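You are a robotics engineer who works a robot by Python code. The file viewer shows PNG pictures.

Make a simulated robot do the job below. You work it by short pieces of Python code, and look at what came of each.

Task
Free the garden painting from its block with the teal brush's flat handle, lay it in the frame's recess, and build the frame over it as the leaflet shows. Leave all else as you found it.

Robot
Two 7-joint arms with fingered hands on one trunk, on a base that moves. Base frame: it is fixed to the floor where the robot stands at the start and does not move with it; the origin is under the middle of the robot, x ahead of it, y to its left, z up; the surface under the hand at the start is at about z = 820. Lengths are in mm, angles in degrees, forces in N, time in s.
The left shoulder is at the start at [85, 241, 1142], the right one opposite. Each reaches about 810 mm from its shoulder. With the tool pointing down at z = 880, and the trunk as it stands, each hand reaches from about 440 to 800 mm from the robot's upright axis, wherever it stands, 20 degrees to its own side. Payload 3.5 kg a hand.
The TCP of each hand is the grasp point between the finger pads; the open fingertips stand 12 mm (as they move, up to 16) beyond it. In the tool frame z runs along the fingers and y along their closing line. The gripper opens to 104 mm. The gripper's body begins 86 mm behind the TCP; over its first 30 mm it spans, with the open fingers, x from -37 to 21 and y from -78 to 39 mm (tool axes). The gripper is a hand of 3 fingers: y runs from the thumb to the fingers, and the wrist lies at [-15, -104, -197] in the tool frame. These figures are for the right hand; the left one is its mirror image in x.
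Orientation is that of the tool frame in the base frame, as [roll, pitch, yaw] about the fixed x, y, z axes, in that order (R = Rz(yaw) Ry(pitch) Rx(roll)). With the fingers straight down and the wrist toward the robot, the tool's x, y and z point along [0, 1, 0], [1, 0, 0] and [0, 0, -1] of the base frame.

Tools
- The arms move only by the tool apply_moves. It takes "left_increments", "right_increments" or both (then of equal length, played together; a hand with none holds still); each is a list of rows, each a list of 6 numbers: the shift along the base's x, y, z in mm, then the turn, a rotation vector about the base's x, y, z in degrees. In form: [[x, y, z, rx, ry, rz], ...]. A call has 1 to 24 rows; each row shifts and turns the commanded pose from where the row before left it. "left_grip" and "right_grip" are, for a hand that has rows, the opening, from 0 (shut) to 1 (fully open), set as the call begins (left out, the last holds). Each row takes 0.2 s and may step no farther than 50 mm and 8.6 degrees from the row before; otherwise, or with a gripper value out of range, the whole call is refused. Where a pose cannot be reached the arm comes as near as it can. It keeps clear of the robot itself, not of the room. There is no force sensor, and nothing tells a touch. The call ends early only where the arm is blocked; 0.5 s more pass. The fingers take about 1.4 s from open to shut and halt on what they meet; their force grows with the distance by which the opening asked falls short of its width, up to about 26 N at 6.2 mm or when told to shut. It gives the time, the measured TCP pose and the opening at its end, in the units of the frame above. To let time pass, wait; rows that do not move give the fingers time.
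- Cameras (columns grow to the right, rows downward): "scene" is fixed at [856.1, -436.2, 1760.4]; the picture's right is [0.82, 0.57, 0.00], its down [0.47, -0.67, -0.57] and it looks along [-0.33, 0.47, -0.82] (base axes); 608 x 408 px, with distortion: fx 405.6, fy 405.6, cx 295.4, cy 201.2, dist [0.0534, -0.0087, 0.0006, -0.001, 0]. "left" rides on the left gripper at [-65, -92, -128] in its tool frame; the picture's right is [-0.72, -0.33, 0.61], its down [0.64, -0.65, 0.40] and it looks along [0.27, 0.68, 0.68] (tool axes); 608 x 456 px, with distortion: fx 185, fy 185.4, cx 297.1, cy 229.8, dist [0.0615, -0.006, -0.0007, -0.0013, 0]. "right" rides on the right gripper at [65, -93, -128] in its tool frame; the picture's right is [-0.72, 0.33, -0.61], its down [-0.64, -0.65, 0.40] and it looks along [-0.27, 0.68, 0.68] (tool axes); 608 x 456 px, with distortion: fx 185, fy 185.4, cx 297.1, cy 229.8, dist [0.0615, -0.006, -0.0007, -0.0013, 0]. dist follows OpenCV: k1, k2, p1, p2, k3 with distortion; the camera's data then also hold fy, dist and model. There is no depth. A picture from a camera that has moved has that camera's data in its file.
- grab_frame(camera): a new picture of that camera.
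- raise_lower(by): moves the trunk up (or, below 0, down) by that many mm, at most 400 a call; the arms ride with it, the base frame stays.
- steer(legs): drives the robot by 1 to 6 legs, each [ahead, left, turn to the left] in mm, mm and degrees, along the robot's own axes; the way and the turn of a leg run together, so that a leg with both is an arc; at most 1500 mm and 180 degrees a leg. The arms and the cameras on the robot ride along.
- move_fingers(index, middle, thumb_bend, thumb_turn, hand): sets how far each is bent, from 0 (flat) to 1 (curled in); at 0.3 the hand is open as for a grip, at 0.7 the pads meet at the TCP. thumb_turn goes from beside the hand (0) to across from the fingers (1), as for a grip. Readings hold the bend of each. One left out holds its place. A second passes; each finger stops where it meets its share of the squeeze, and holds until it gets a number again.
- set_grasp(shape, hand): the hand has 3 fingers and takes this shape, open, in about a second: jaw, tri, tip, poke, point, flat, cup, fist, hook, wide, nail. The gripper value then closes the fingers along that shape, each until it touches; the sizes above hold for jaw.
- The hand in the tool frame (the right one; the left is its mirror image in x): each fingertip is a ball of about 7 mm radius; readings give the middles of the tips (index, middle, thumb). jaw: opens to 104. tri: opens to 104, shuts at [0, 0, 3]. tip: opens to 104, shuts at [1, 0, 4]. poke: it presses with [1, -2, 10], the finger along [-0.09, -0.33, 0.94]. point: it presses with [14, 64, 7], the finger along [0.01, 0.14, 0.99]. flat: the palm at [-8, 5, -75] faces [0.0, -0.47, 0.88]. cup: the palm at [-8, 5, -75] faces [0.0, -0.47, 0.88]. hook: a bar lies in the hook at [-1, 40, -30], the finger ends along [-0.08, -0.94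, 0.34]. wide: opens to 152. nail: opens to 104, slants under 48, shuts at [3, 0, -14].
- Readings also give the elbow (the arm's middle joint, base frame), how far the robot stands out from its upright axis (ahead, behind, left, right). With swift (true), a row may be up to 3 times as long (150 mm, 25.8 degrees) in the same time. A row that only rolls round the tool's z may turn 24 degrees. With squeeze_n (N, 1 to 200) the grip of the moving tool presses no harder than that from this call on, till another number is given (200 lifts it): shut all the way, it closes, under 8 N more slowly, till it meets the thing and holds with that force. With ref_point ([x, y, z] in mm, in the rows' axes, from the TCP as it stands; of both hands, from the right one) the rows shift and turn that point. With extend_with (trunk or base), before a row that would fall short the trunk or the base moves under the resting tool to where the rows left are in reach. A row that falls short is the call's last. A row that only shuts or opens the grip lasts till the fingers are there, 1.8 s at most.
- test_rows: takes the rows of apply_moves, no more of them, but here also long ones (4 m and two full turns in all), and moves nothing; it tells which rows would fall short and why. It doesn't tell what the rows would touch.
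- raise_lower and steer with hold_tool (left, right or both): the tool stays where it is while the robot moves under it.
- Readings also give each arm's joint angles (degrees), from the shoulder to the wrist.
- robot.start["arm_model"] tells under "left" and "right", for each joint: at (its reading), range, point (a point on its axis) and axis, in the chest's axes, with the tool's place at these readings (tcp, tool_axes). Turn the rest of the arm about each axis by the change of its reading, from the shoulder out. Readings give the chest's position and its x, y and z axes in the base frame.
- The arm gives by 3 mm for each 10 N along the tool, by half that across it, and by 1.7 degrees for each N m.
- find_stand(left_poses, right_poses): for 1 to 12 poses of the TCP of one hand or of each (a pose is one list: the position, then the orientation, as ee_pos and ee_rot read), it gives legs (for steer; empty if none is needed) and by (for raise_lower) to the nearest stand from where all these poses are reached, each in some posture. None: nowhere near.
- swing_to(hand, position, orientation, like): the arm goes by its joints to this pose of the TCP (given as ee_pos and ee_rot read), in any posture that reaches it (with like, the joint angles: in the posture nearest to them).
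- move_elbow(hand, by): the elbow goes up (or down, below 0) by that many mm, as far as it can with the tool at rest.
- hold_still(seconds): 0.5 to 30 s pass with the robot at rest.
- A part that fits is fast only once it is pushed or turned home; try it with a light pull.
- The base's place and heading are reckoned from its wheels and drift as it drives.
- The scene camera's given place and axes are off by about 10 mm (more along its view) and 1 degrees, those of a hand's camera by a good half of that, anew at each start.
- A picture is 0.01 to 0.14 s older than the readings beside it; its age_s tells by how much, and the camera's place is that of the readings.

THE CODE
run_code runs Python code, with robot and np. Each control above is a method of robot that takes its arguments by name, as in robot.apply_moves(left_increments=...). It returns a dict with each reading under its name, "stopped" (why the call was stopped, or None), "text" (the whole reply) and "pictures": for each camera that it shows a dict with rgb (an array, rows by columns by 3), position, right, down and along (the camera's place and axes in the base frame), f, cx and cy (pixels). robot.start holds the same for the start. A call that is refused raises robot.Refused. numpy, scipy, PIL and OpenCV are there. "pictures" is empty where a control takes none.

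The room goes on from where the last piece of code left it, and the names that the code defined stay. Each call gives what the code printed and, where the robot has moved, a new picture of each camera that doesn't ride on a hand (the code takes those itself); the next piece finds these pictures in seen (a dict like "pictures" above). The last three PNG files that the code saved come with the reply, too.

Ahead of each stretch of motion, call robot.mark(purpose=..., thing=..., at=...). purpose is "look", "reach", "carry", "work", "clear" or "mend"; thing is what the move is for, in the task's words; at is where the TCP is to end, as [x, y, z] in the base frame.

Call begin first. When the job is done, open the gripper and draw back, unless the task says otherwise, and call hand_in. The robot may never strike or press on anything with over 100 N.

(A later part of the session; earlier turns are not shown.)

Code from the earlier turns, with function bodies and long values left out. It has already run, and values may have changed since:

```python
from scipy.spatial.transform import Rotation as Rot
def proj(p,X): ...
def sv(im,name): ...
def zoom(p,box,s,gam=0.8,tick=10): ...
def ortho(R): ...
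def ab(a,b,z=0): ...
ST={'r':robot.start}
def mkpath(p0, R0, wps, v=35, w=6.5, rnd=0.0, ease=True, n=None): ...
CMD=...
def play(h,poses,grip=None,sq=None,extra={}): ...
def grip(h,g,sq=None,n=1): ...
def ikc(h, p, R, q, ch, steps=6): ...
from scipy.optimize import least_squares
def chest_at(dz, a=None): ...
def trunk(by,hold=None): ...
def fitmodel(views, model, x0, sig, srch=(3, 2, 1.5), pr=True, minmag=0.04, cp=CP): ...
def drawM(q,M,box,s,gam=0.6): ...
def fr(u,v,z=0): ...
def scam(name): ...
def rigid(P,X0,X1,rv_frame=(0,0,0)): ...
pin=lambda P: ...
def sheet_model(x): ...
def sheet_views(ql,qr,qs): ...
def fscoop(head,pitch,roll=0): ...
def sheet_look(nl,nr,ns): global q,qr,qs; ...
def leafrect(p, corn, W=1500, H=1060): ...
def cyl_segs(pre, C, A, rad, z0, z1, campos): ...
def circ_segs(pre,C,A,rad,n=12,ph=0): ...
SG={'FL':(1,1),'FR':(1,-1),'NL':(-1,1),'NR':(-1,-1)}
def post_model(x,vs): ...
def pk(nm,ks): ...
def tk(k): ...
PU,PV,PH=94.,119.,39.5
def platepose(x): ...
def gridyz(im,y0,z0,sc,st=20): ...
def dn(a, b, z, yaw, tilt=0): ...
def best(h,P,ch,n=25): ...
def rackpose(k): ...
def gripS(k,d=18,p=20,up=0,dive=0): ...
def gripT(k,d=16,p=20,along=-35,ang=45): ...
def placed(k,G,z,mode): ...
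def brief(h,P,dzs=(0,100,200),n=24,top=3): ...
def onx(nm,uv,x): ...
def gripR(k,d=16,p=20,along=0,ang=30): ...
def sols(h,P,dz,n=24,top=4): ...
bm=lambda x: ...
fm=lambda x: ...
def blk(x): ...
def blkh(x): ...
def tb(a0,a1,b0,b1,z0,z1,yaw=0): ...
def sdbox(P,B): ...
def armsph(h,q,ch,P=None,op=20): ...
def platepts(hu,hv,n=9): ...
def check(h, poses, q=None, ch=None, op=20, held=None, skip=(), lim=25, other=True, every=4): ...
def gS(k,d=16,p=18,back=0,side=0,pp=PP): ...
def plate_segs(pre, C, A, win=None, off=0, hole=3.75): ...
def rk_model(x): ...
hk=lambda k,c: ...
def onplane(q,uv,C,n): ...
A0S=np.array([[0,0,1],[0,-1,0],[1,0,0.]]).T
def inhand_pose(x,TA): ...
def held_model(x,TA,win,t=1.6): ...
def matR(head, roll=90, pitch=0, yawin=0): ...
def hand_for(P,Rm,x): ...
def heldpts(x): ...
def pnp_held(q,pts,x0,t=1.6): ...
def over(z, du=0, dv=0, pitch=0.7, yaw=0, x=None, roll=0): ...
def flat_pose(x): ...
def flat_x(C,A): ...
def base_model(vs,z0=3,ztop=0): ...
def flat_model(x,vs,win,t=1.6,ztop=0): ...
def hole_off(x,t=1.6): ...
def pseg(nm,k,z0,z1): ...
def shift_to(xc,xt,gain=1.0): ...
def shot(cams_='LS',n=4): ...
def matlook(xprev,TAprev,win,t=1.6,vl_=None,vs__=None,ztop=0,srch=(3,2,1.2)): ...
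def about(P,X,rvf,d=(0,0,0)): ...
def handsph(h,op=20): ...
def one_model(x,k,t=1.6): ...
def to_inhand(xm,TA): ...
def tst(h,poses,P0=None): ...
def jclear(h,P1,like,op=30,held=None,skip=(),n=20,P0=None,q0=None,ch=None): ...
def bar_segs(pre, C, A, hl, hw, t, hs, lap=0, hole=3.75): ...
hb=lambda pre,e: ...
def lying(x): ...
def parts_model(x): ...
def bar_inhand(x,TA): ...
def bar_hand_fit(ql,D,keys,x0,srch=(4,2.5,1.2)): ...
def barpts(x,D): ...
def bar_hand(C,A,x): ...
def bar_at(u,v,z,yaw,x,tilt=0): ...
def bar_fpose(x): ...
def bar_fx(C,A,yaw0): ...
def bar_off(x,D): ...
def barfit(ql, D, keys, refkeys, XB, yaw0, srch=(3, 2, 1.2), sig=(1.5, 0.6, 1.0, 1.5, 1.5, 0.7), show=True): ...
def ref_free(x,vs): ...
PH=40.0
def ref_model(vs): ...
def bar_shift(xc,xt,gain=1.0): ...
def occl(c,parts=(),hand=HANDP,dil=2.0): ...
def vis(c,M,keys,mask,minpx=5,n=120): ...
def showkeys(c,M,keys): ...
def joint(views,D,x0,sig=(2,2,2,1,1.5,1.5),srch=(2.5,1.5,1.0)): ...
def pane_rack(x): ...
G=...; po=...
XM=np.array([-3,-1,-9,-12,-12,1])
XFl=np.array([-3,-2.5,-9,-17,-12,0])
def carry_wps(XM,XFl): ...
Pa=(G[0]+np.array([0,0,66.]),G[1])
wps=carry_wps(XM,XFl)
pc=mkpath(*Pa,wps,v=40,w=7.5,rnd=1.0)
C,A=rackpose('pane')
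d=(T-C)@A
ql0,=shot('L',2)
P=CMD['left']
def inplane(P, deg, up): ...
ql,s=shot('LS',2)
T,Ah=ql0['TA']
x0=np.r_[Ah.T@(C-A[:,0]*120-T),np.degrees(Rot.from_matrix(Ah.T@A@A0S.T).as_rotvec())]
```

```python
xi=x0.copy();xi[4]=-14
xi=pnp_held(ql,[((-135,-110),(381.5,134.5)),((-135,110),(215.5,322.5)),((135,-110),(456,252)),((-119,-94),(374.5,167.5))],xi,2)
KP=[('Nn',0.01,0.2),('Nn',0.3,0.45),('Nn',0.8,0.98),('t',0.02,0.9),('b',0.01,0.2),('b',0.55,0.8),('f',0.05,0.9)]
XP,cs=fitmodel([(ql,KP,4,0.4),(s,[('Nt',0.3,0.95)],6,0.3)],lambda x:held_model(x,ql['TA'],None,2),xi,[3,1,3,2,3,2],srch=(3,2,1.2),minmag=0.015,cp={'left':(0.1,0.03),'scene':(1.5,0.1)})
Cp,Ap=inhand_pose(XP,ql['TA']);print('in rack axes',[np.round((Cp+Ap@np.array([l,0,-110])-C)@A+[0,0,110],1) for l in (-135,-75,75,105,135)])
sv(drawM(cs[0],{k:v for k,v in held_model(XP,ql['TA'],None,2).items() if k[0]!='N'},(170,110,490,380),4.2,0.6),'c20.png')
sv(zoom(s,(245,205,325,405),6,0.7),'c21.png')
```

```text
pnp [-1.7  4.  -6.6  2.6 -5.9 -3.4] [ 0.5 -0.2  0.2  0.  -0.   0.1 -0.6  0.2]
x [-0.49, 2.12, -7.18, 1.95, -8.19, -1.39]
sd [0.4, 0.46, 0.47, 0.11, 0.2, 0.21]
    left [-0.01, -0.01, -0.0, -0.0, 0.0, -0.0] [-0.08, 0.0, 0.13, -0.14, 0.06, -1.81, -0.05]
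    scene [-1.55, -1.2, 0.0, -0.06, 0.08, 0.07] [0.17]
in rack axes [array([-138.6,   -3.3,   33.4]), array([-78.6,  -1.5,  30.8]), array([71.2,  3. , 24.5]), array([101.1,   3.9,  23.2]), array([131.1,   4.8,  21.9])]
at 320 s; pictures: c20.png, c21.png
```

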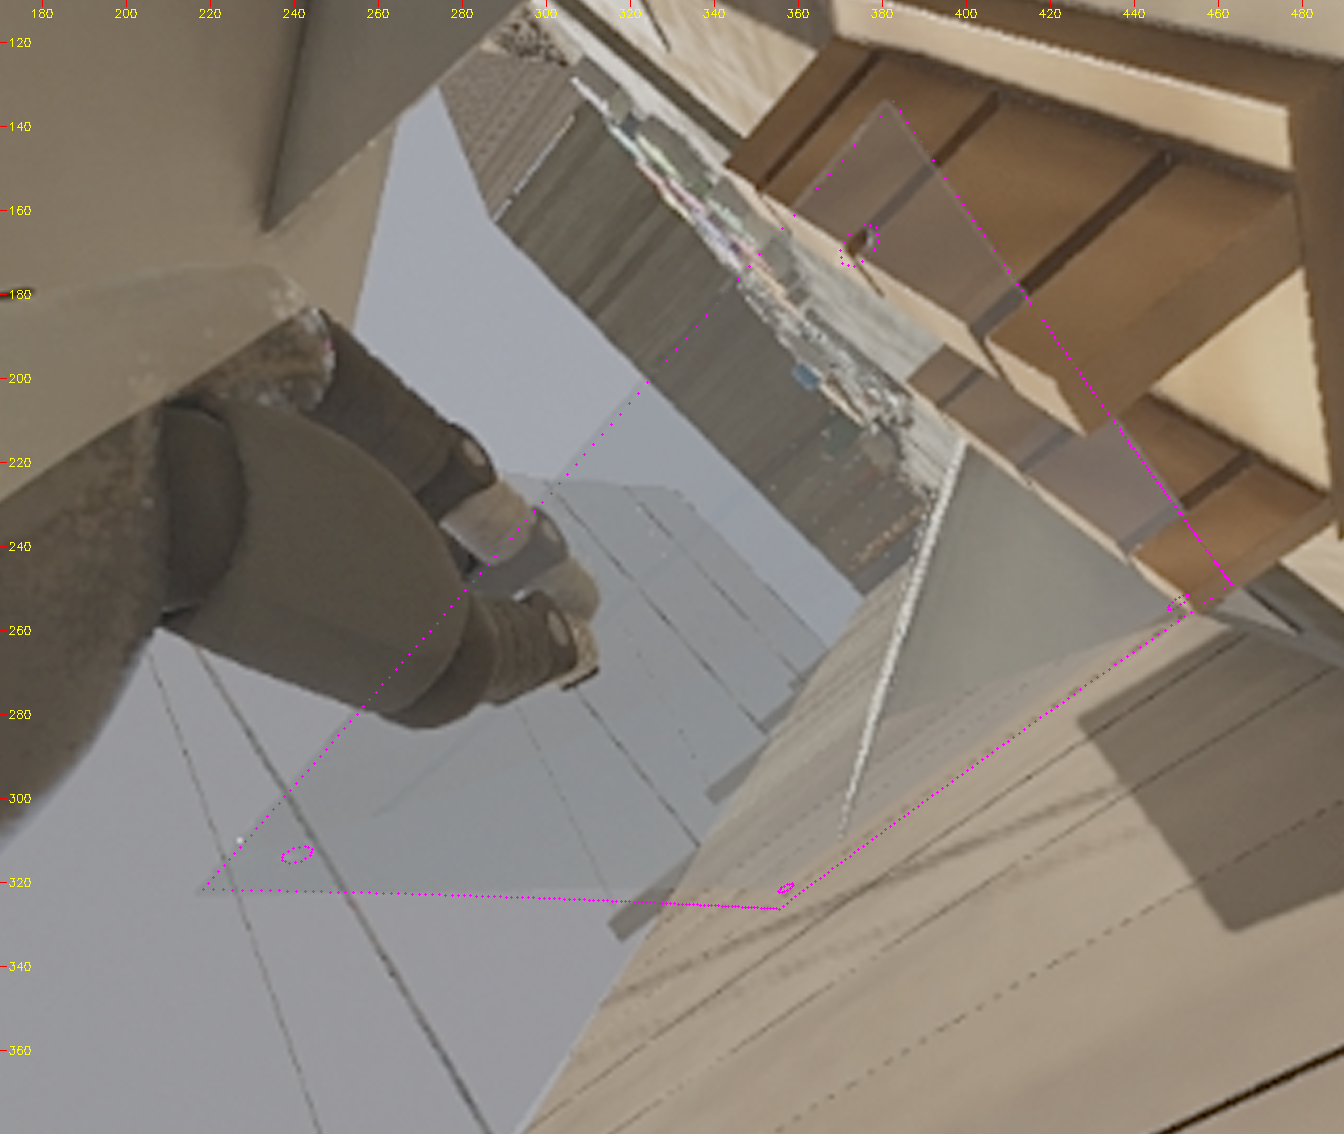

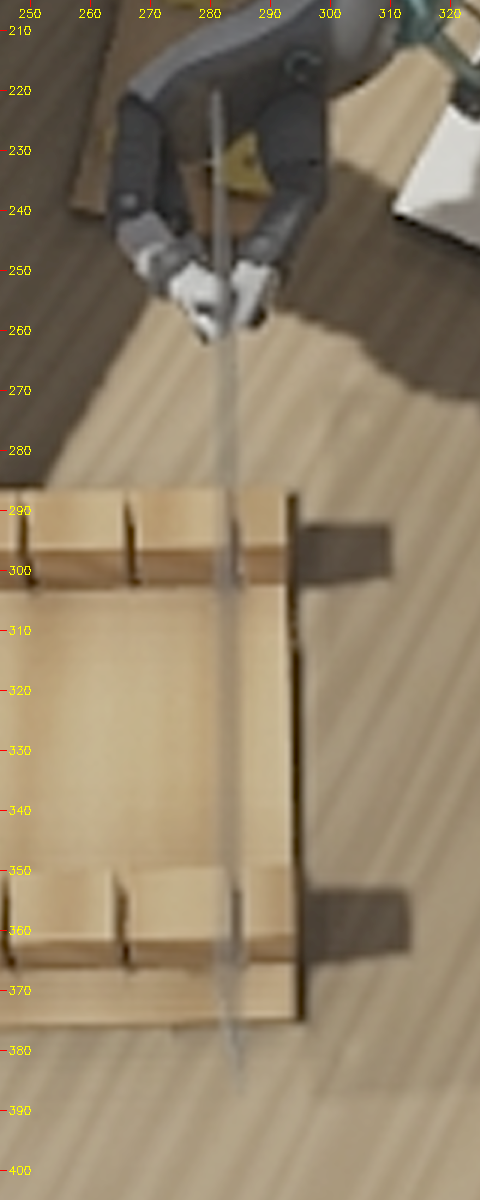

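```python
XM=np.array([-1,0,-7,-9,-9,0]);XFl=np.array([-1,-1.5,-7,-14,-9,0])
P=CMD['left'];Pa=inplane(P,2,44)
wps=[hand_for(ab(578,-170,1042),matR(-62,45,2),XM),hand_for(ab(552,-100,1035),matR(-70,88,5),XFl),hand_for(ab(508,110,1010),matR(-86,90,6),XFl),hand_for(ab(480,280,990),matR(-90,90,7),XFl)]
pc=[inplane(P,0.5,8),inplane(P,1.3,24),Pa]+mkpath(*Pa,wps,v=40,w=7.5,rnd=1.0,ease=True);print(len(pc))
q=check('left',pc[2:9],op=0,held=heldpts(XP),skip=('pane',),every=3)
q=check('left',pc[9:],q=q,op=0,held=heldpts(XFl+[0,0,0,-8,0,0]),skip=('pane',),every=3)
t=tst('left',pc[1::2]+pc[-1:]);print(t)
```

```text
26
   0 [ 586 -191 1014] [ 74  14 -69  63 -21  48 -11] 0.0
   3 [ 584 -185 1026] [ 82  20 -78  72 -24  38 -16] 0.0
   6 [ 581 -177 1041] [ 84  24 -77  84 -53  30  -4] 0.0
  clearances {}
   0 [ 578 -170 1043] [ 84  25 -76  87 -63  30  -1] 0.0
   3 [ 564 -136 1039] [ 85  32 -76  96 -78  33  -6] 0.0
   6 [ 547  -84 1032] [ 81  41 -72 105 -85  38 -18] 0.0
   9 [ 522   29 1018] [ 76  59 -68 107 -57  48 -52] 0.0
   12 [ 499  145 1005] [ 75  73 -71 101 -39  63 -78] 0.001
   15 [481 256 991] [ 77  82 -76  89 -32  79 -95] 0.0
   16 [478 273 989] [ 79  83 -79  87 -31  82 -98] 0.0
  clearances {'gusset1': (17.8, 13, 'held')}
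every row is in reach
at 320 s; pictures: scene
```

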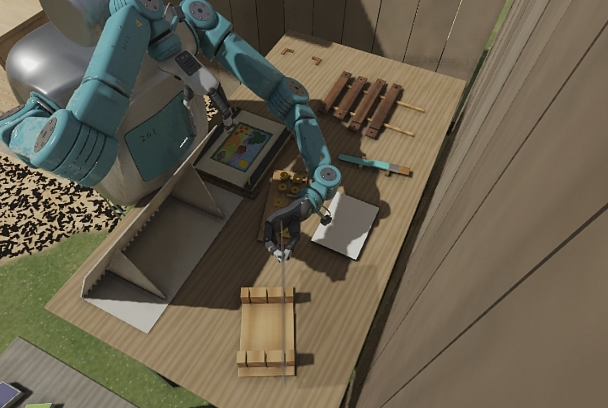

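```python
pc=[inplane(P,0.5,8),inplane(P,1.3,24),Pa]+mkpath(*Pa,wps[:2],v=36,w=7.5,rnd=1.0,ease=True);print(len(pc))
play('left',pc);print(ST['r']['left_fingertips'])
ql,s=shot('LS',2)
sv(drawM(ql,{k:v for k,v in held_model(XFl,ql['TA'],None,2).items() if k[0]!='N'},(170,90,490,380),4.2,0.6),'c22.png')
sv(drawM(s,{k:v for k,v in held_model(XFl,ql['TA'],None,2).items() if k[0]!='N'},(190,180,390,400),4.5,0.7),'c23.png')
```

```text
17
t 323.4 stopped None base [-1.9, -2.5, 0.1] chest [65.2, 1.2, 1145.5]
  left [563.2, -29.0, 1035.4] [-80.7, -1.8, -160.5] w 0.2 q [99.8, 38.4, -95.6, 103.6, -77.5, 22.8, -14.2] elb [339.5, 403.4, 1136.5]
  ab [ 553.7 -107.1 1035.4] err [1.3 0.1 0.7] [-0.02  0.15  0.3 ]
[[-4.0, 3.2, 4.0], [13.1, 3.2, 3.7], [0.9, -7.5, 2.9]]
['L118', 'S63']
at 323 s; pictures: scene, c22.png, c23.png
```

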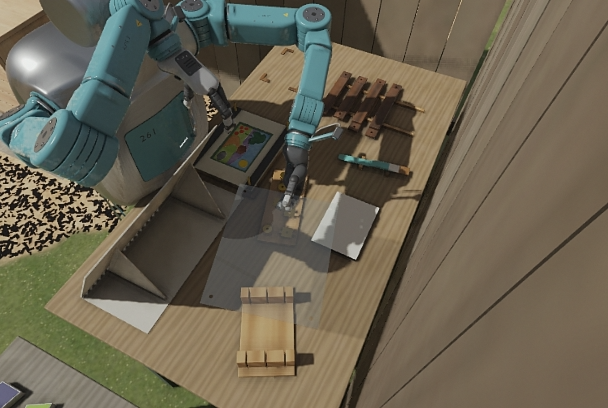

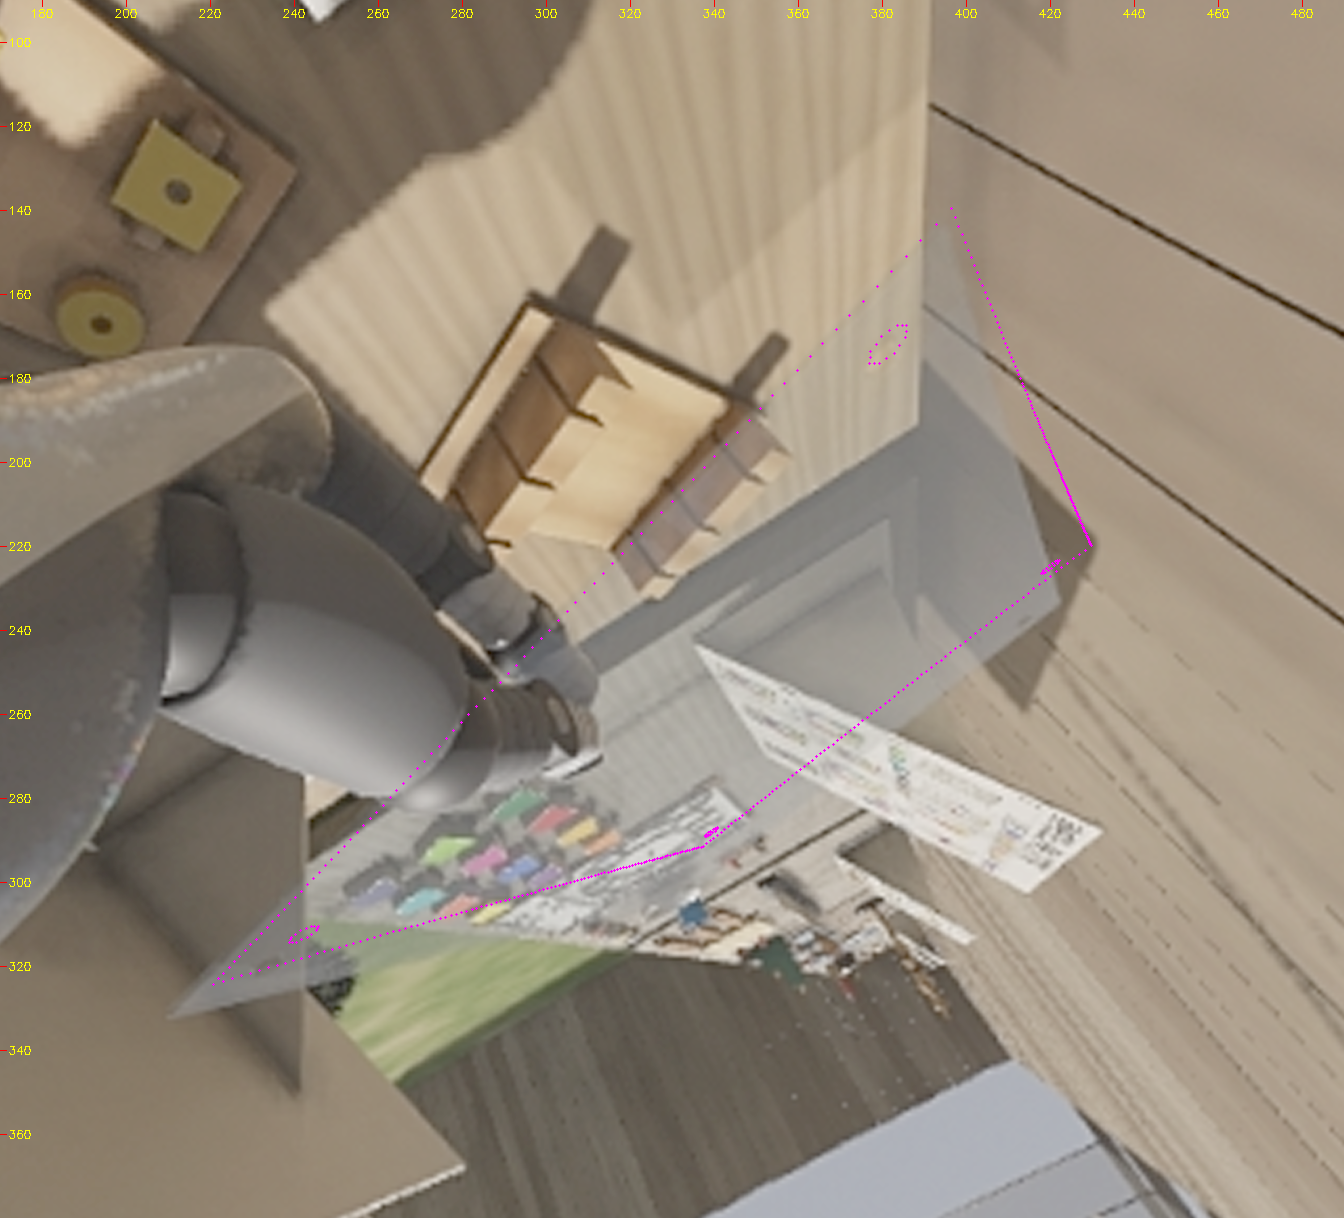

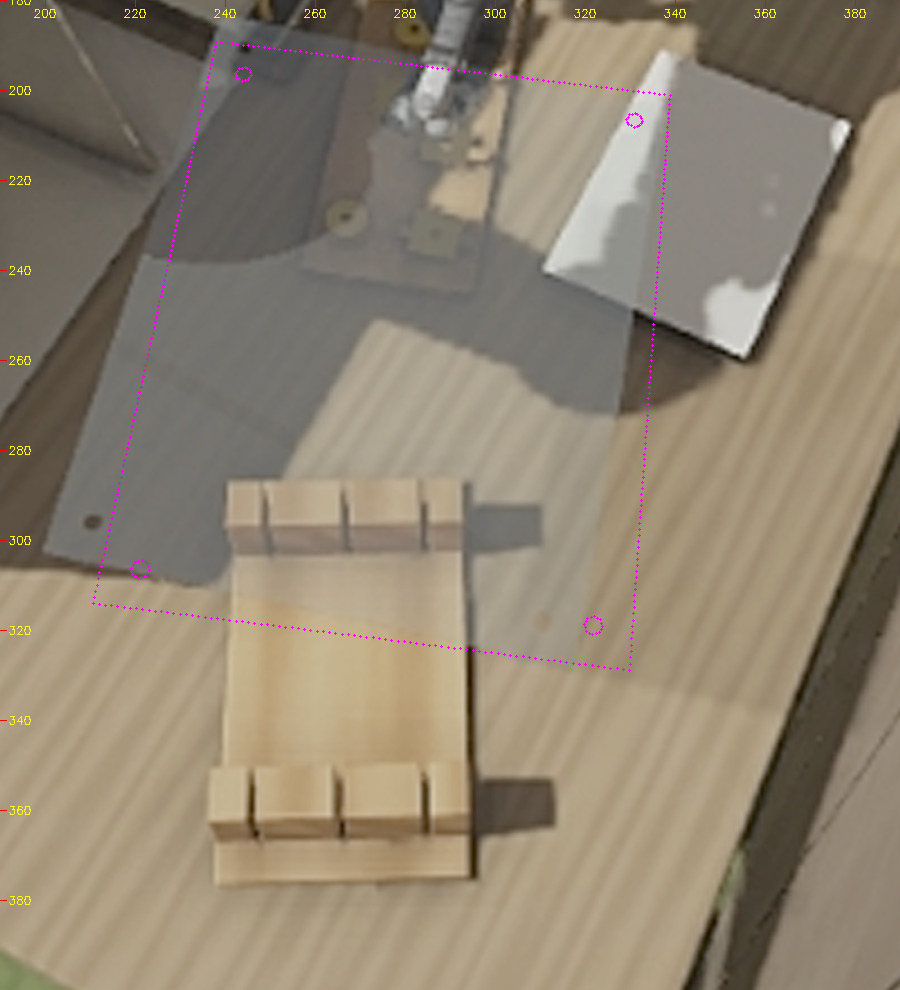

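```python
def pnp2(obs,x0,TA,t=2):
    def res(x):
        C_,A_=inhand_pose(x,TA);return np.concatenate([proj(c,[C_+A_@np.array([l,t/2,u])])[0]-np.array(uv) for c,(l,u),uv in obs])
    so=least_squares(res,x0);print('pnp',np.round(so.x,1),np.round(so.fun,1));return so.x
xi=pnp2([(ql,(-135,110),(209,333)),(ql,(135,-110),(422.5,233.5)),(s,(135,110),(199.5,302.5)),(s,(119,94),(210.5,296)),(s,(-119,94),(244.5,190.5)),(s,(119,-94),(310.5,318))],XFl,ql['TA'])
KP=[('Nn',0.01,0.2),('Nn',0.25,0.42),('Nn',0.8,0.98),('t',0.02,0.2),('b',0.05,0.95),('f',0.03,0.3)]
KSp=[('t',0.05,0.98),('f',0.05,0.95),('b',0.1,0.95),('n',0.65,0.95)]+hk('','ft')+hk('','nt')
XP,cs=fitmodel([(ql,KP,4,0.4),(s,KSp,6,0.25)],lambda x:held_model(x,ql['TA'],None,2),xi,[3,1,3,2,3,2],srch=(3,2,1.2),minmag=0.015,cp={'left':(0.1,0.03),'scene':(1.5,0.1)})
print(np.round(flat_x(*inhand_pose(XP,ql['TA'])),1))
sv(drawM(cs[0],{k:v for k,v in held_model(XP,ql['TA'],None,2).items() if k[0]!='N'},(170,110,490,380),4.2,0.6),'c24.png')
sv(drawM(cs[1],{k:v for k,v in held_model(XP,ql['TA'],None,2).items() if k[0]!='N'},(190,170,360,340),5.5,0.7),'c25.png')
```

```text
pnp [  0.5  -5.7 -10.  -12.   -4.3  -1.7] [ 0.1 -0.1 -0.  -0.1 -0.2  0.1  0.  -0.   0.1 -0.2 -0.  -0.3]
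x [0.78, -4.18, -8.77, -11.5, -4.55, -2.28]
sd [0.41, 0.42, 0.57, 0.11, 0.08, 0.18]
    left [-0.0, 0.01, 0.01, -0.0, 0.0, -0.0] [-0.09, -0.08, 0.7, 0.15, 0.02, 0.07]
    scene [0.44, -0.59, 0.52, -0.02, -0.02, 0.03] [0.02, 0.13, -0.07, -0.01, -0.31, -0.08, -0.03, -0.1, 0.02, 0.05, -0.17, -0.36, -0.2, -0.16, -0.12, -0.01, -0.3, -0.32, -0.08, -0.14]
[ 310.9 -357.6 1033.3   15.2    2.5   -4.4]
at 323 s; pictures: c24.png, c25.png
```

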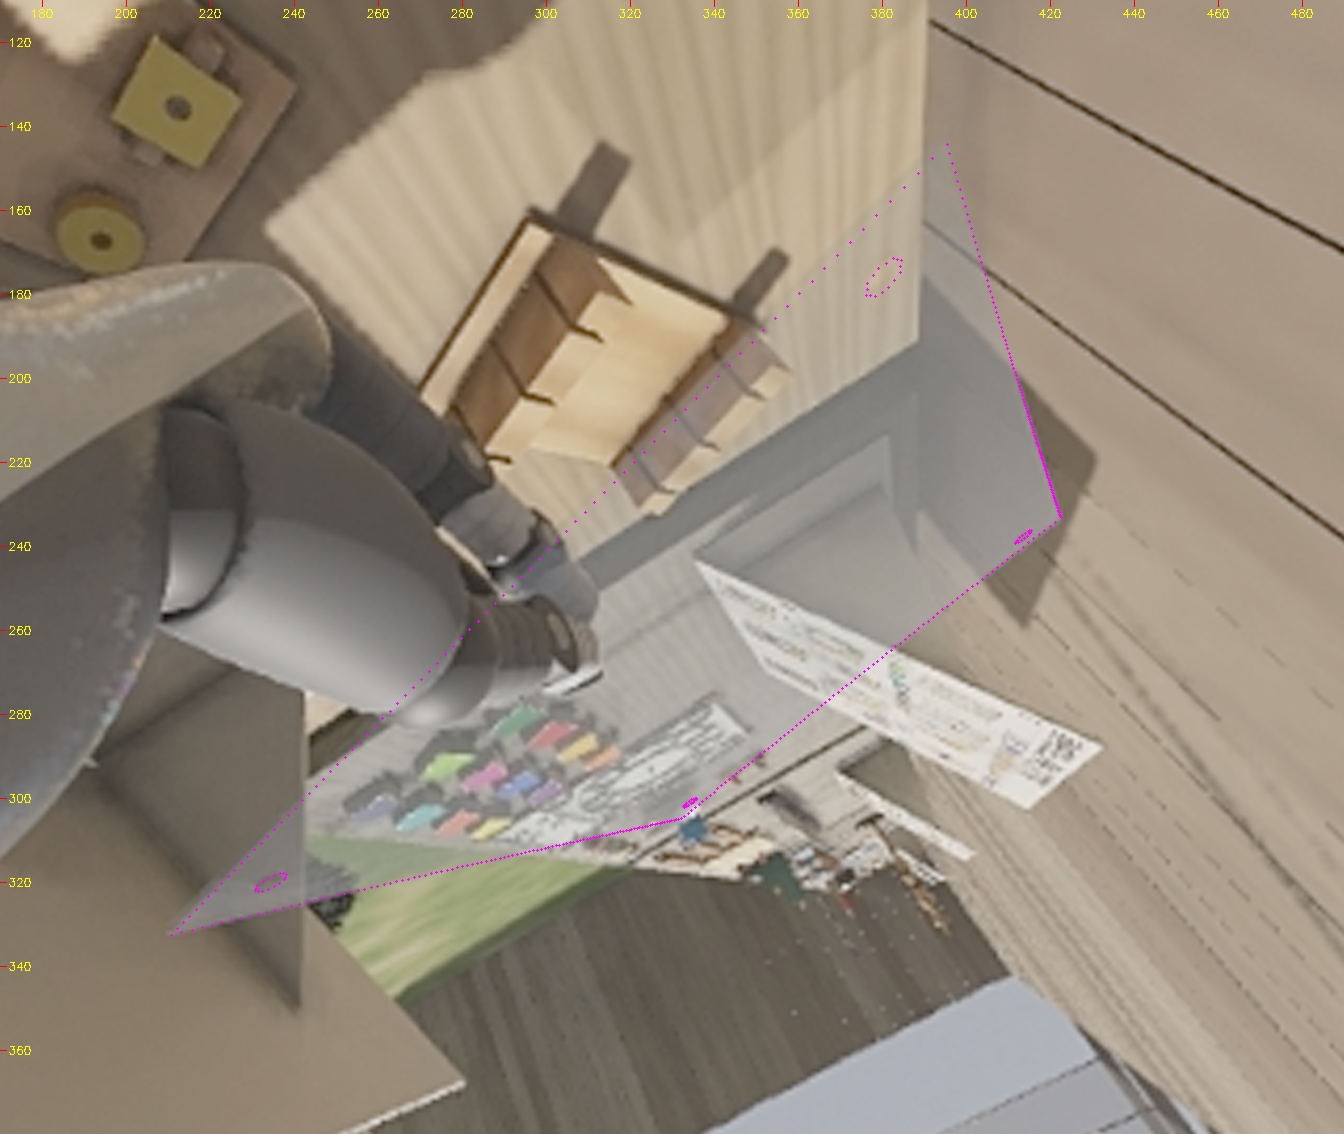

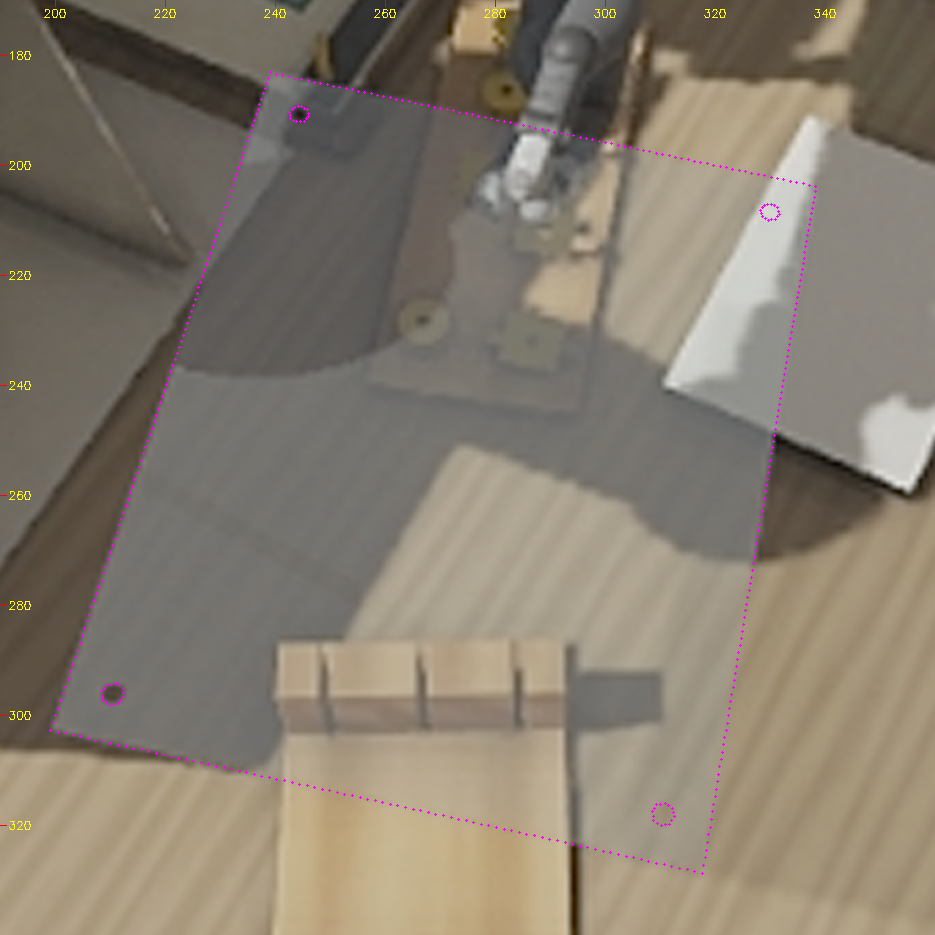

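```python
XQ=XP+np.array([0,0,0,-1,0,0])
wps=[hand_for(ab(512,110,1010),matR(-86,90,4),XQ),hand_for(ab(462,285,985),matR(-90,90,6),XQ)]
pc=mkpath(*CMD['left'],wps,v=36,w=7,rnd=1.5);print(len(pc))
q=check('left',pc,op=0,held=heldpts(XQ+[0,0,0,-5,0,0]),skip=('pane',),every=3)
t=tst('left',pc);print(t)
q,e=ikc('left',*pc[-1],q,chest_at(100),2);print(np.round(q),e)
w2=[over(955,60,14,8,x=XQ),over(925,0,7,9,x=XQ)]
p2=mkpath(*pc[-1],w2,v=28,w=4,rnd=1.2)
check('left',p2+mkpath(*p2[-1],[over(873.6,0,7,0,x=np.array([0,3,-9,17,-4.5,-1]))],v=10,w=5),q=q,ch=chest_at(100),op=0,held=None,skip=('pane',),every=3,other=False)
if t.startswith('every'):
    play('left',pc);trunk(100,'left');print(ST['r']['left_fingertips'])
    ql,s=shot('LS',2)
    sv(drawM(s,{k:v for k,v in held_model(XP,ql['TA'],None,2).items() if k[0]!='N'},(190,70,370,250),5.5,0.7),'c26.png')
```

```text
13
   0 [ 550  -92 1033] [ 94  41 -89 105 -79  27 -17] 0.0
   3 [ 531    3 1020] [ 75  55 -67 109 -67  42 -41] 0.0
   6 [ 511  103 1007] [ 68  70 -63 107 -49  52 -67] 0.0
   9 [484 201 993] [ 61  82 -60 103 -36  64 -86] 0.0
   12 [462 276 982] [ 47  89 -50  95 -31  74 -99] 0.0
  clearances {'gusset1': (11.0, 9, 'held')}
every row is in reach
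[  46.   75.  -63.   79.  -34.   73. -109.] 0.0009698118306186226
   0 [450 275 979] [  49   77  -69   82  -32   70 -111] 0.0
   3 [376 270 962] [  24   88  -55   98  -27   59 -119] 0.0
   6 [301 264 937] [  34   95  -80  109  -20   49 -133] 0.001
   9 [270 260 918] [  40   96  -92  113  -22   43 -136] 0.0
   12 [269 260 893] [  29   97  -80  118  -36   33 -122] 0.0
   15 [269 260 874] [  21   97  -72  122  -58   27 -100] 0.0
  clearances {'frame': (8.4, 15, 'h4'), 'table': (18.0, 15, 'h7')}
t 326.4 stopped None base [-1.9, -2.5, 0.1] chest [65.1, 0.5, 1146.2]
  left [417.3, 340.1, 983.2] [-83.7, 2.3, -176.3] w 0.2 q [69.0, 89.4, -73.0, 94.3, -29.7, 74.2, -100.3] elb [116.4, 541.7, 1133.6]
  ab [460.6 278.7 983.2] err [-1.6  2.9  1.3] [ 0.12 -0.02  0.23]
t 328.5 stopped None base [-1.9, -2.5, 0.1] chest [35.5, 0.2, 1246.7]
  left [418.0, 340.0, 982.7] [-83.6, 2.3, -176.3] w 0.2 q [62.5, 76.3, -84.4, 78.2, -27.5, 70.9, -113.9] elb [142.5, 528.4, 1191.4]
  right [346.8, -1.9, 1257.4] [179.8, -0.1, 90.0] w 103.6 q [118.5, 10.7, -65.7, 115.4, 85.9, -115.1, 100.8] elb [326.4, -272.7, 1375.8]
  ab [ 343.2  -50.1 1257.4] err [-0.2  1.3 -0.7] [-0.03 -0.2  -0.  ]
[[-5.0, 1.8, 4.2], [13.1, 3.2, 3.7], [2.4, -7.6, 2.9]]
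['L119', 'S64']
at 329 s; pictures: scene, c26.png
```

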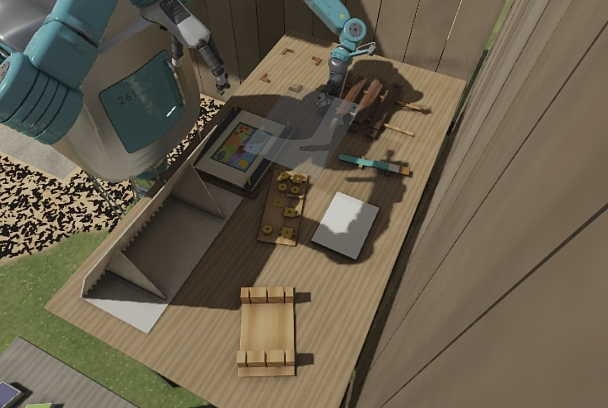

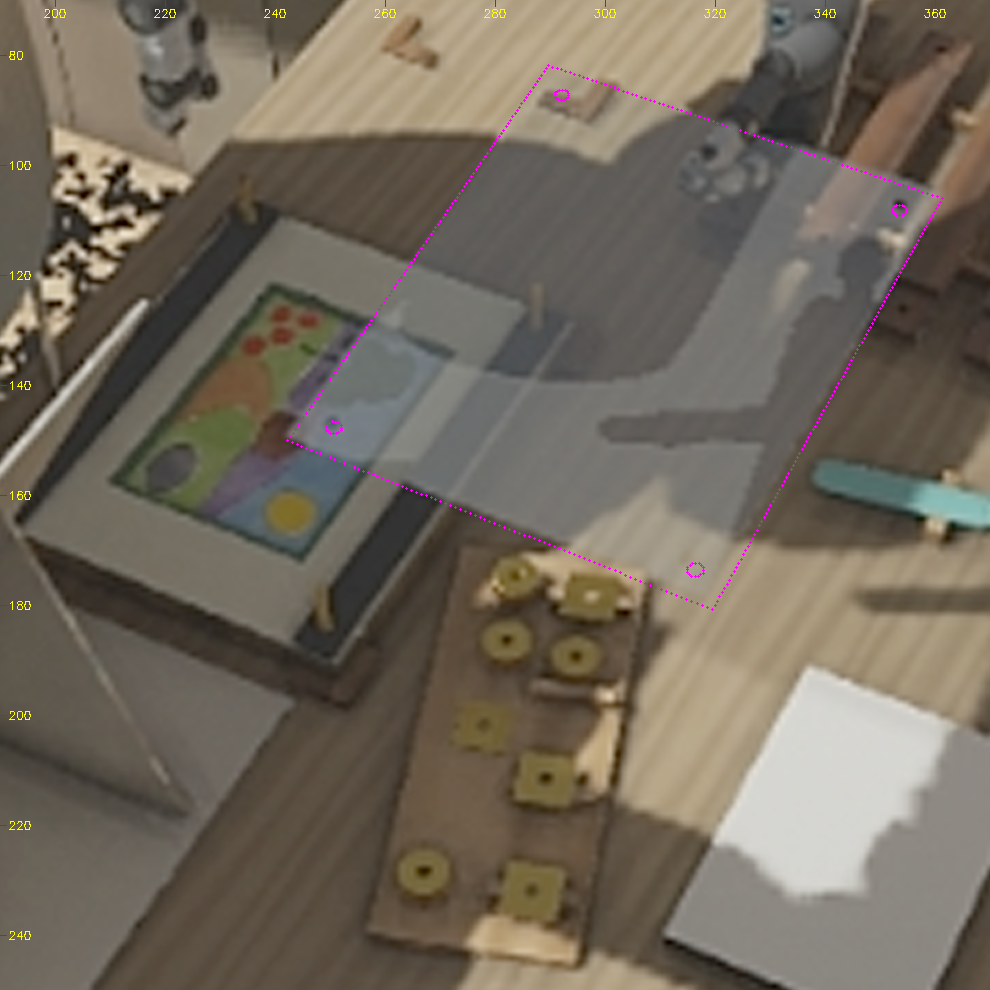

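```python
w2=[over(945,55,16,6,x=XP),over(916,0,7,6.5,x=XP)]
p2=mkpath(*CMD['left'],w2,v=28,w=4,rnd=1.2);t=tst('left',p2);print(len(p2),t)
check('left',p2,op=0,held=heldpts(XP),skip=('pane',),every=4)
if t.startswith('every'):
    play('left',p2);print(ST['r']['left_fingertips'])
    ql,s,qr=shot('LSR',4);Mh={k:v for k,v in held_model(XP,ql['TA'],None,2).items() if k[0]!='N'}
    sv(drawM(ql,Mh,(170,100,490,380),4.2,0.6),'c27.png');sv(zoom(s,(180,80,320,210),7,0.6),'c28.png');sv(drawM(qr,Mh,(0,200,240,456),4.5,0.6),'c29.png')
```

```text
9 every row is in reach
   0 [450 275 978] [  57   78  -79   81  -29   69 -113] 0.0
   4 [350 271 949] [  23   90  -62  100  -23   56 -126] 0.0
   8 [270 260 913] [  36   94  -90  109  -16   46 -142] 0.0
  clearances {'postFR': (14.7, 8, 'held'), 'postNR': (14.7, 8, 'held'), 'leaflet': (23.9, 8, 'held')}
t 330.8 stopped None base [-1.9, -2.5, 0.1] chest [35.8, 0.3, 1246.7]
  left [228.6, 299.5, 913.6] [-85.0, 2.1, -175.9] w 0.2 q [42.7, 94.4, -96.5, 108.6, -16.8, 46.5, -142.0] elb [55.9, 542.4, 1238.4]
  ab [268.1 264.8 913.6] err [-1.7  4.7  1. ] [-0.07  0.12  0.22]
[[-5.0, 1.8, 4.2], [13.1, 3.2, 3.7], [2.4, -7.6, 2.9]]
['L120', 'S65', 'R27']
at 331 s; pictures: scene, c27.png, c28.png, c29.png
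```

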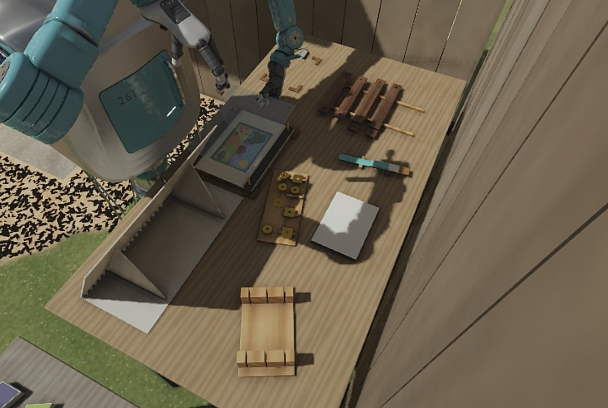

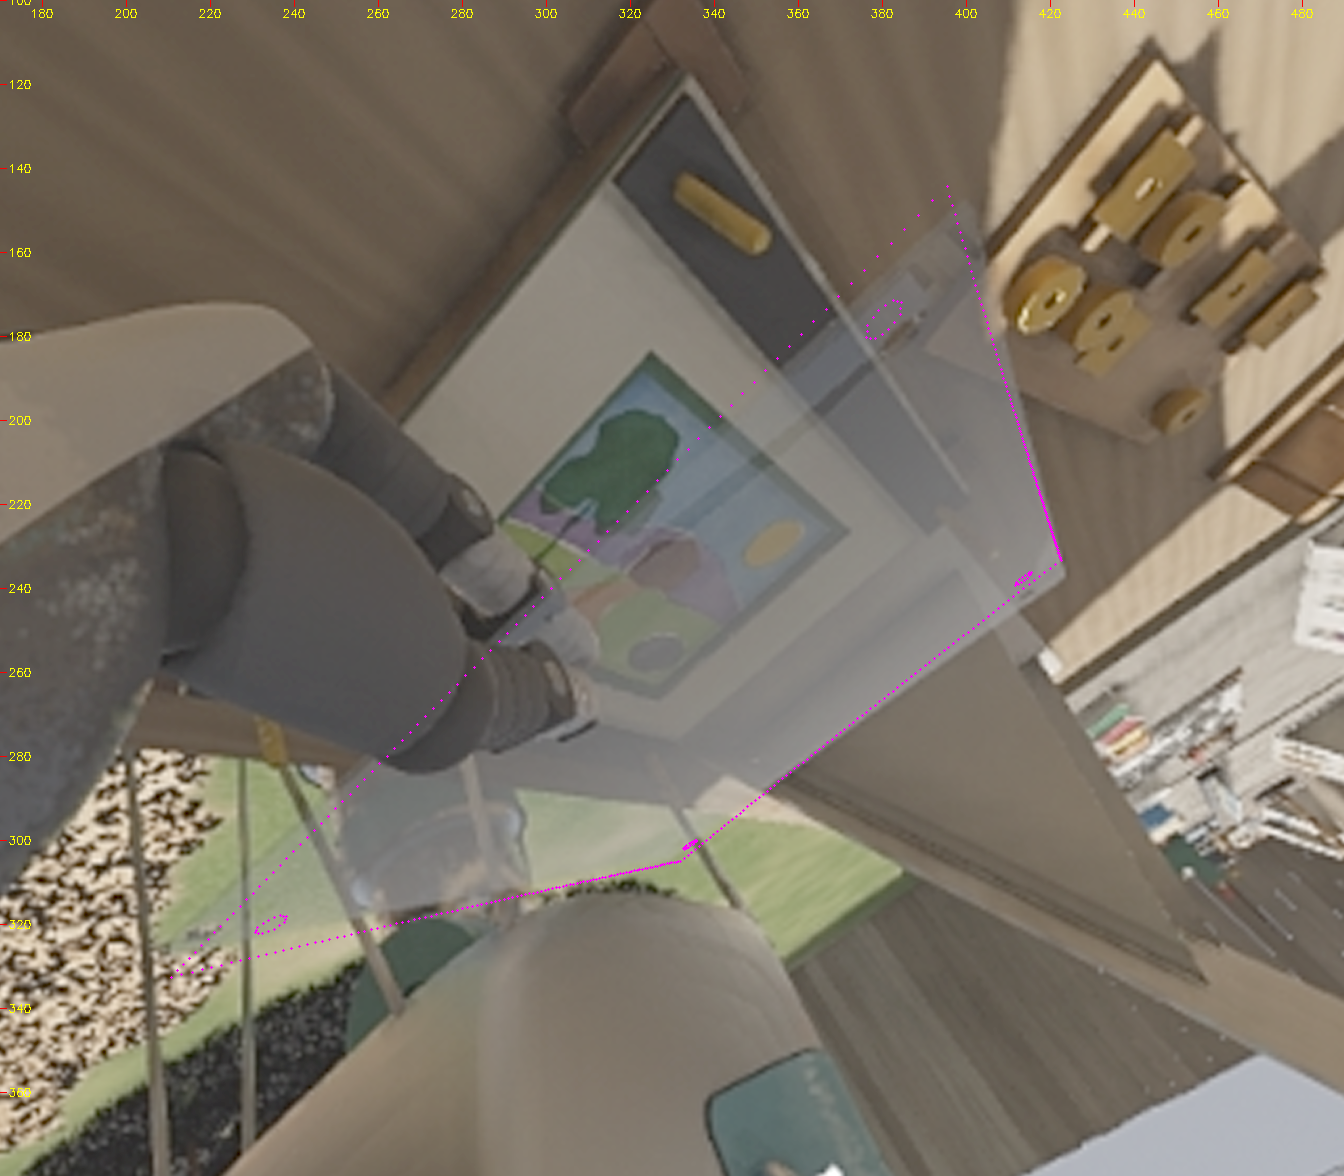

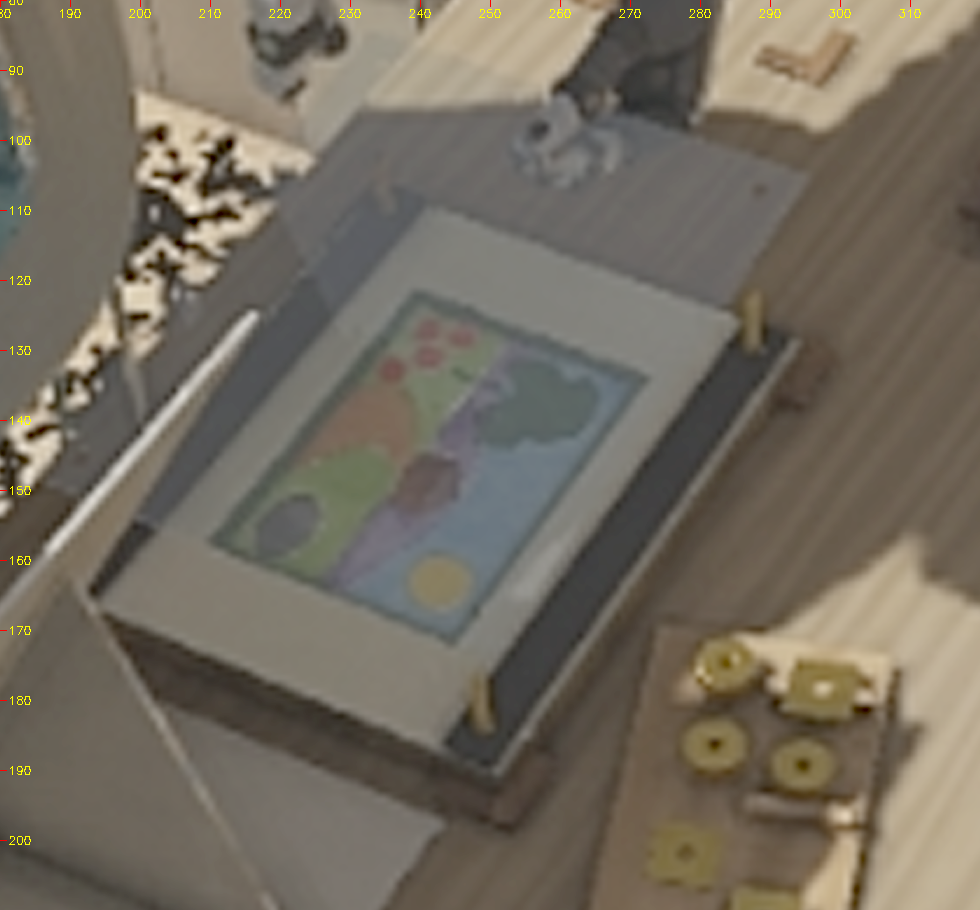

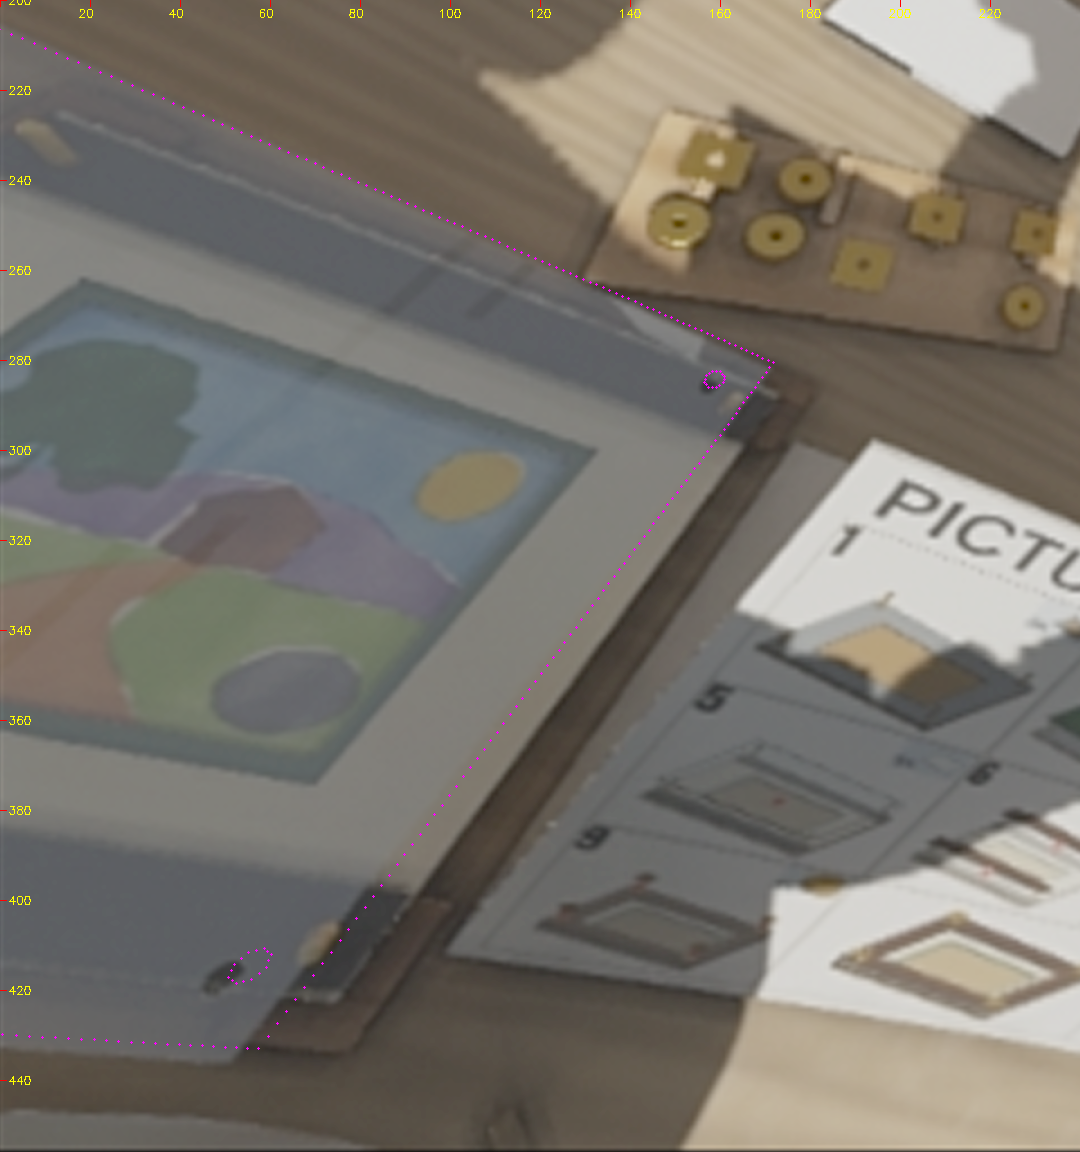

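```python
def pane_model(x,vs):
    C_,A_=flat_pose(x);return {**plate_segs('',C_,A_,off=1),**plate_segs('N',C_,A_,off=-1),**ref_model(vs)}
def res(x):
    C_,A_=flat_pose(x);return np.concatenate([proj(c,[C_+A_@np.array([l,1,u])])[0]-np.array(uv) for c,(l,u),uv in [(ql,(-135,-110),(399.5,148.5)),(ql,(135,-110),(423.5,236.5)),(ql,(-119,-94),(385,179.5)),(qr,(119,94),(49.8,417)),(qr,(119,-94),(158,285.3)),(qr,(135,110),(52,435.5)),(s,(-119,-94),(288.6,107)),(s,(-135,-110),(295.7,105))]])
so=least_squares(res,flat_x(*inhand_pose(XP,ql['TA'])));print(np.round(so.x,1),np.round(so.fun,1));xm=so.x
KL=[('Nn',0.01,0.42),('b',0.03,0.97),('f',0.03,0.3),('oL',0.62,0.97),('oF',0.85,0.97),('wL',0.1,0.95),('wF',0.05,0.95)]+pseg('L','FL',8,37)*2
KSS=[('b',0.02,0.2),('b',0.75,0.98),('n',0.03,0.3),('f',0.03,0.12),('f',0.72,0.85),('t',0.1,0.2),('t',0.3,0.5),('oR',0.1,0.85),('oF',0.05,0.95),('oL',0.2,0.8),('wR',0.05,0.95),('wL',0.05,0.95),('wF',0.05,0.95),('wN',0.05,0.95)]+hk('','nb')
KRR=[('b',0.15,0.97),('f',0.02,0.14),('f',0.8,0.98),('t',0.85,0.98),('wF',0.05,0.95),('wR',0.05,0.95),('oR',0.2,0.8)]+hk('','ft')+hk('','fb')+pseg('R','FL',10,36)+pseg('R','NR',10,36)
def panefit(x0,ql,s,qr,srch=(2.5,1.5,1.0),sig=(3,3,4,2,2,2),KL_=None,KS_=None,KR_=None):
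    vs={'L':ql,'S':s,'R':qr};V=[(ql,KL_ or KL,4,0.3),(s,KS_ or KSS,5,0.25),(qr,KR_ or KRR,4,0.3)]
    x,cs=fitmodel(V,lambda x:pane_model(x,vs),x0,sig,srch=srch,minmag=0.015,cp={'left':(1.0,0.15),'right':(2.5,0.4),'scene':(2.0,0.1)});hole_off(x,2);M=pane_model(x,vs)
    print('in hand',np.round(to_inhand(x,cs[0]['TA']),1),'hand pitch',np.round(np.degrees(np.arcsin(-cs[0]['TA'][1][2,2])),1))
    sv(np.hstack([drawM(cs[0],showkeys(cs[0],M,V[0][1]),(200,100,470,350),3.6,0.55),drawM(cs[1],showkeys(cs[1],M,V[1][1]),(185,80,305,205),7.2,0.55)]),ql['name']+'.png')
    ims=[];ims2=[];Mh={k:v for k,v in M.items() if k[0]=='h' or k[0]=='t' and len(k)>1}
    for c,k,r_ in ((cs[0],'FL',15),(cs[0],'NL',15),(cs[2],'FL',15),(cs[2],'FR',10),(cs[2],'NR',15)):
        u=proj(c,[fr(SG[k][0]*PU,SG[k][1]*PV,PH)])[0];x0_,y0_=int(np.clip(u[0]-r_,0,607-2*r_)),int(np.clip(u[1]-r_,0,455-2*r_));bx=(x0_,y0_,x0_+2*r_,y0_+2*r_)
        ims.append(drawM(c,Mh,bx,150/r_,0.5));ims2.append(zoom(c,bx,150/r_,0.5))
    sv(np.vstack([np.hstack(ims),np.hstack(ims2)]),qr['name']+'.png')
    return x,cs
xm,cs=panefit(xm,ql,s,qr)
```

```text
[-2.500e+00  1.370e+01  9.052e+02 -5.000e-01  6.400e+00  2.000e+00] [ 1.1 -0.5 -0.2  0.2 -1.3  0.2  0.6  0.2 -0.2 -0.  -0.1  0.4 -0.3 -0.1
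 -0.1 -0.3]
x [-2.68, 12.8, 905.03, -0.59, 6.41, 2.05]
sd [0.18, 0.23, 0.42, 0.08, 0.14, 0.22]
    left [0.02, -0.47, -0.41, 0.05, 0.04, -0.02] [0.01, 0.0, 0.05, 0.03, 0.09, 0.05, -0.02, 0.02, -0.09, 0.02, -0.09]
    scene [-1.69, -0.09, -0.3, 0.01, -0.04, 0.02] [-0.14, 0.39, 0.05, 0.32, 0.26, -0.16, 0.41, 0.1, -0.21, -0.03, -0.05, 0.1, 0.21, 0.31, 0.18, 0.01, -0.01, -0.05, -0.06, -0.18, 0.12, 0.22]
    right [0.64, -1.81, 0.51, 0.07, 0.05, 0.24] [-0.01, -0.14, 0.05, -0.12, -0.02, -0.07, -0.03, -0.44, -0.36, -0.26, 0.08, 0.14, 0.13, -0.01, -0.04, -0.25, 0.03, 0.05, 0.03, -0.07, -0.38, -0.46, -0.47, 0.11, -0.21, -0.06, -0.21]
holes - posts (u,v,gap) {'FL': [-1.5, 10.8, 48.1], 'NL': [-1.4, 13.5, 41.4], 'FR': [-3.9, 12.3, 21.5], 'NR': [-3.8, 15.0, 14.8]}
in hand [  1.2  -5.4  -9.6 -11.5  -3.6  -0.1] hand pitch -4.9
at 331 s; pictures: L120.png, R27.png
```

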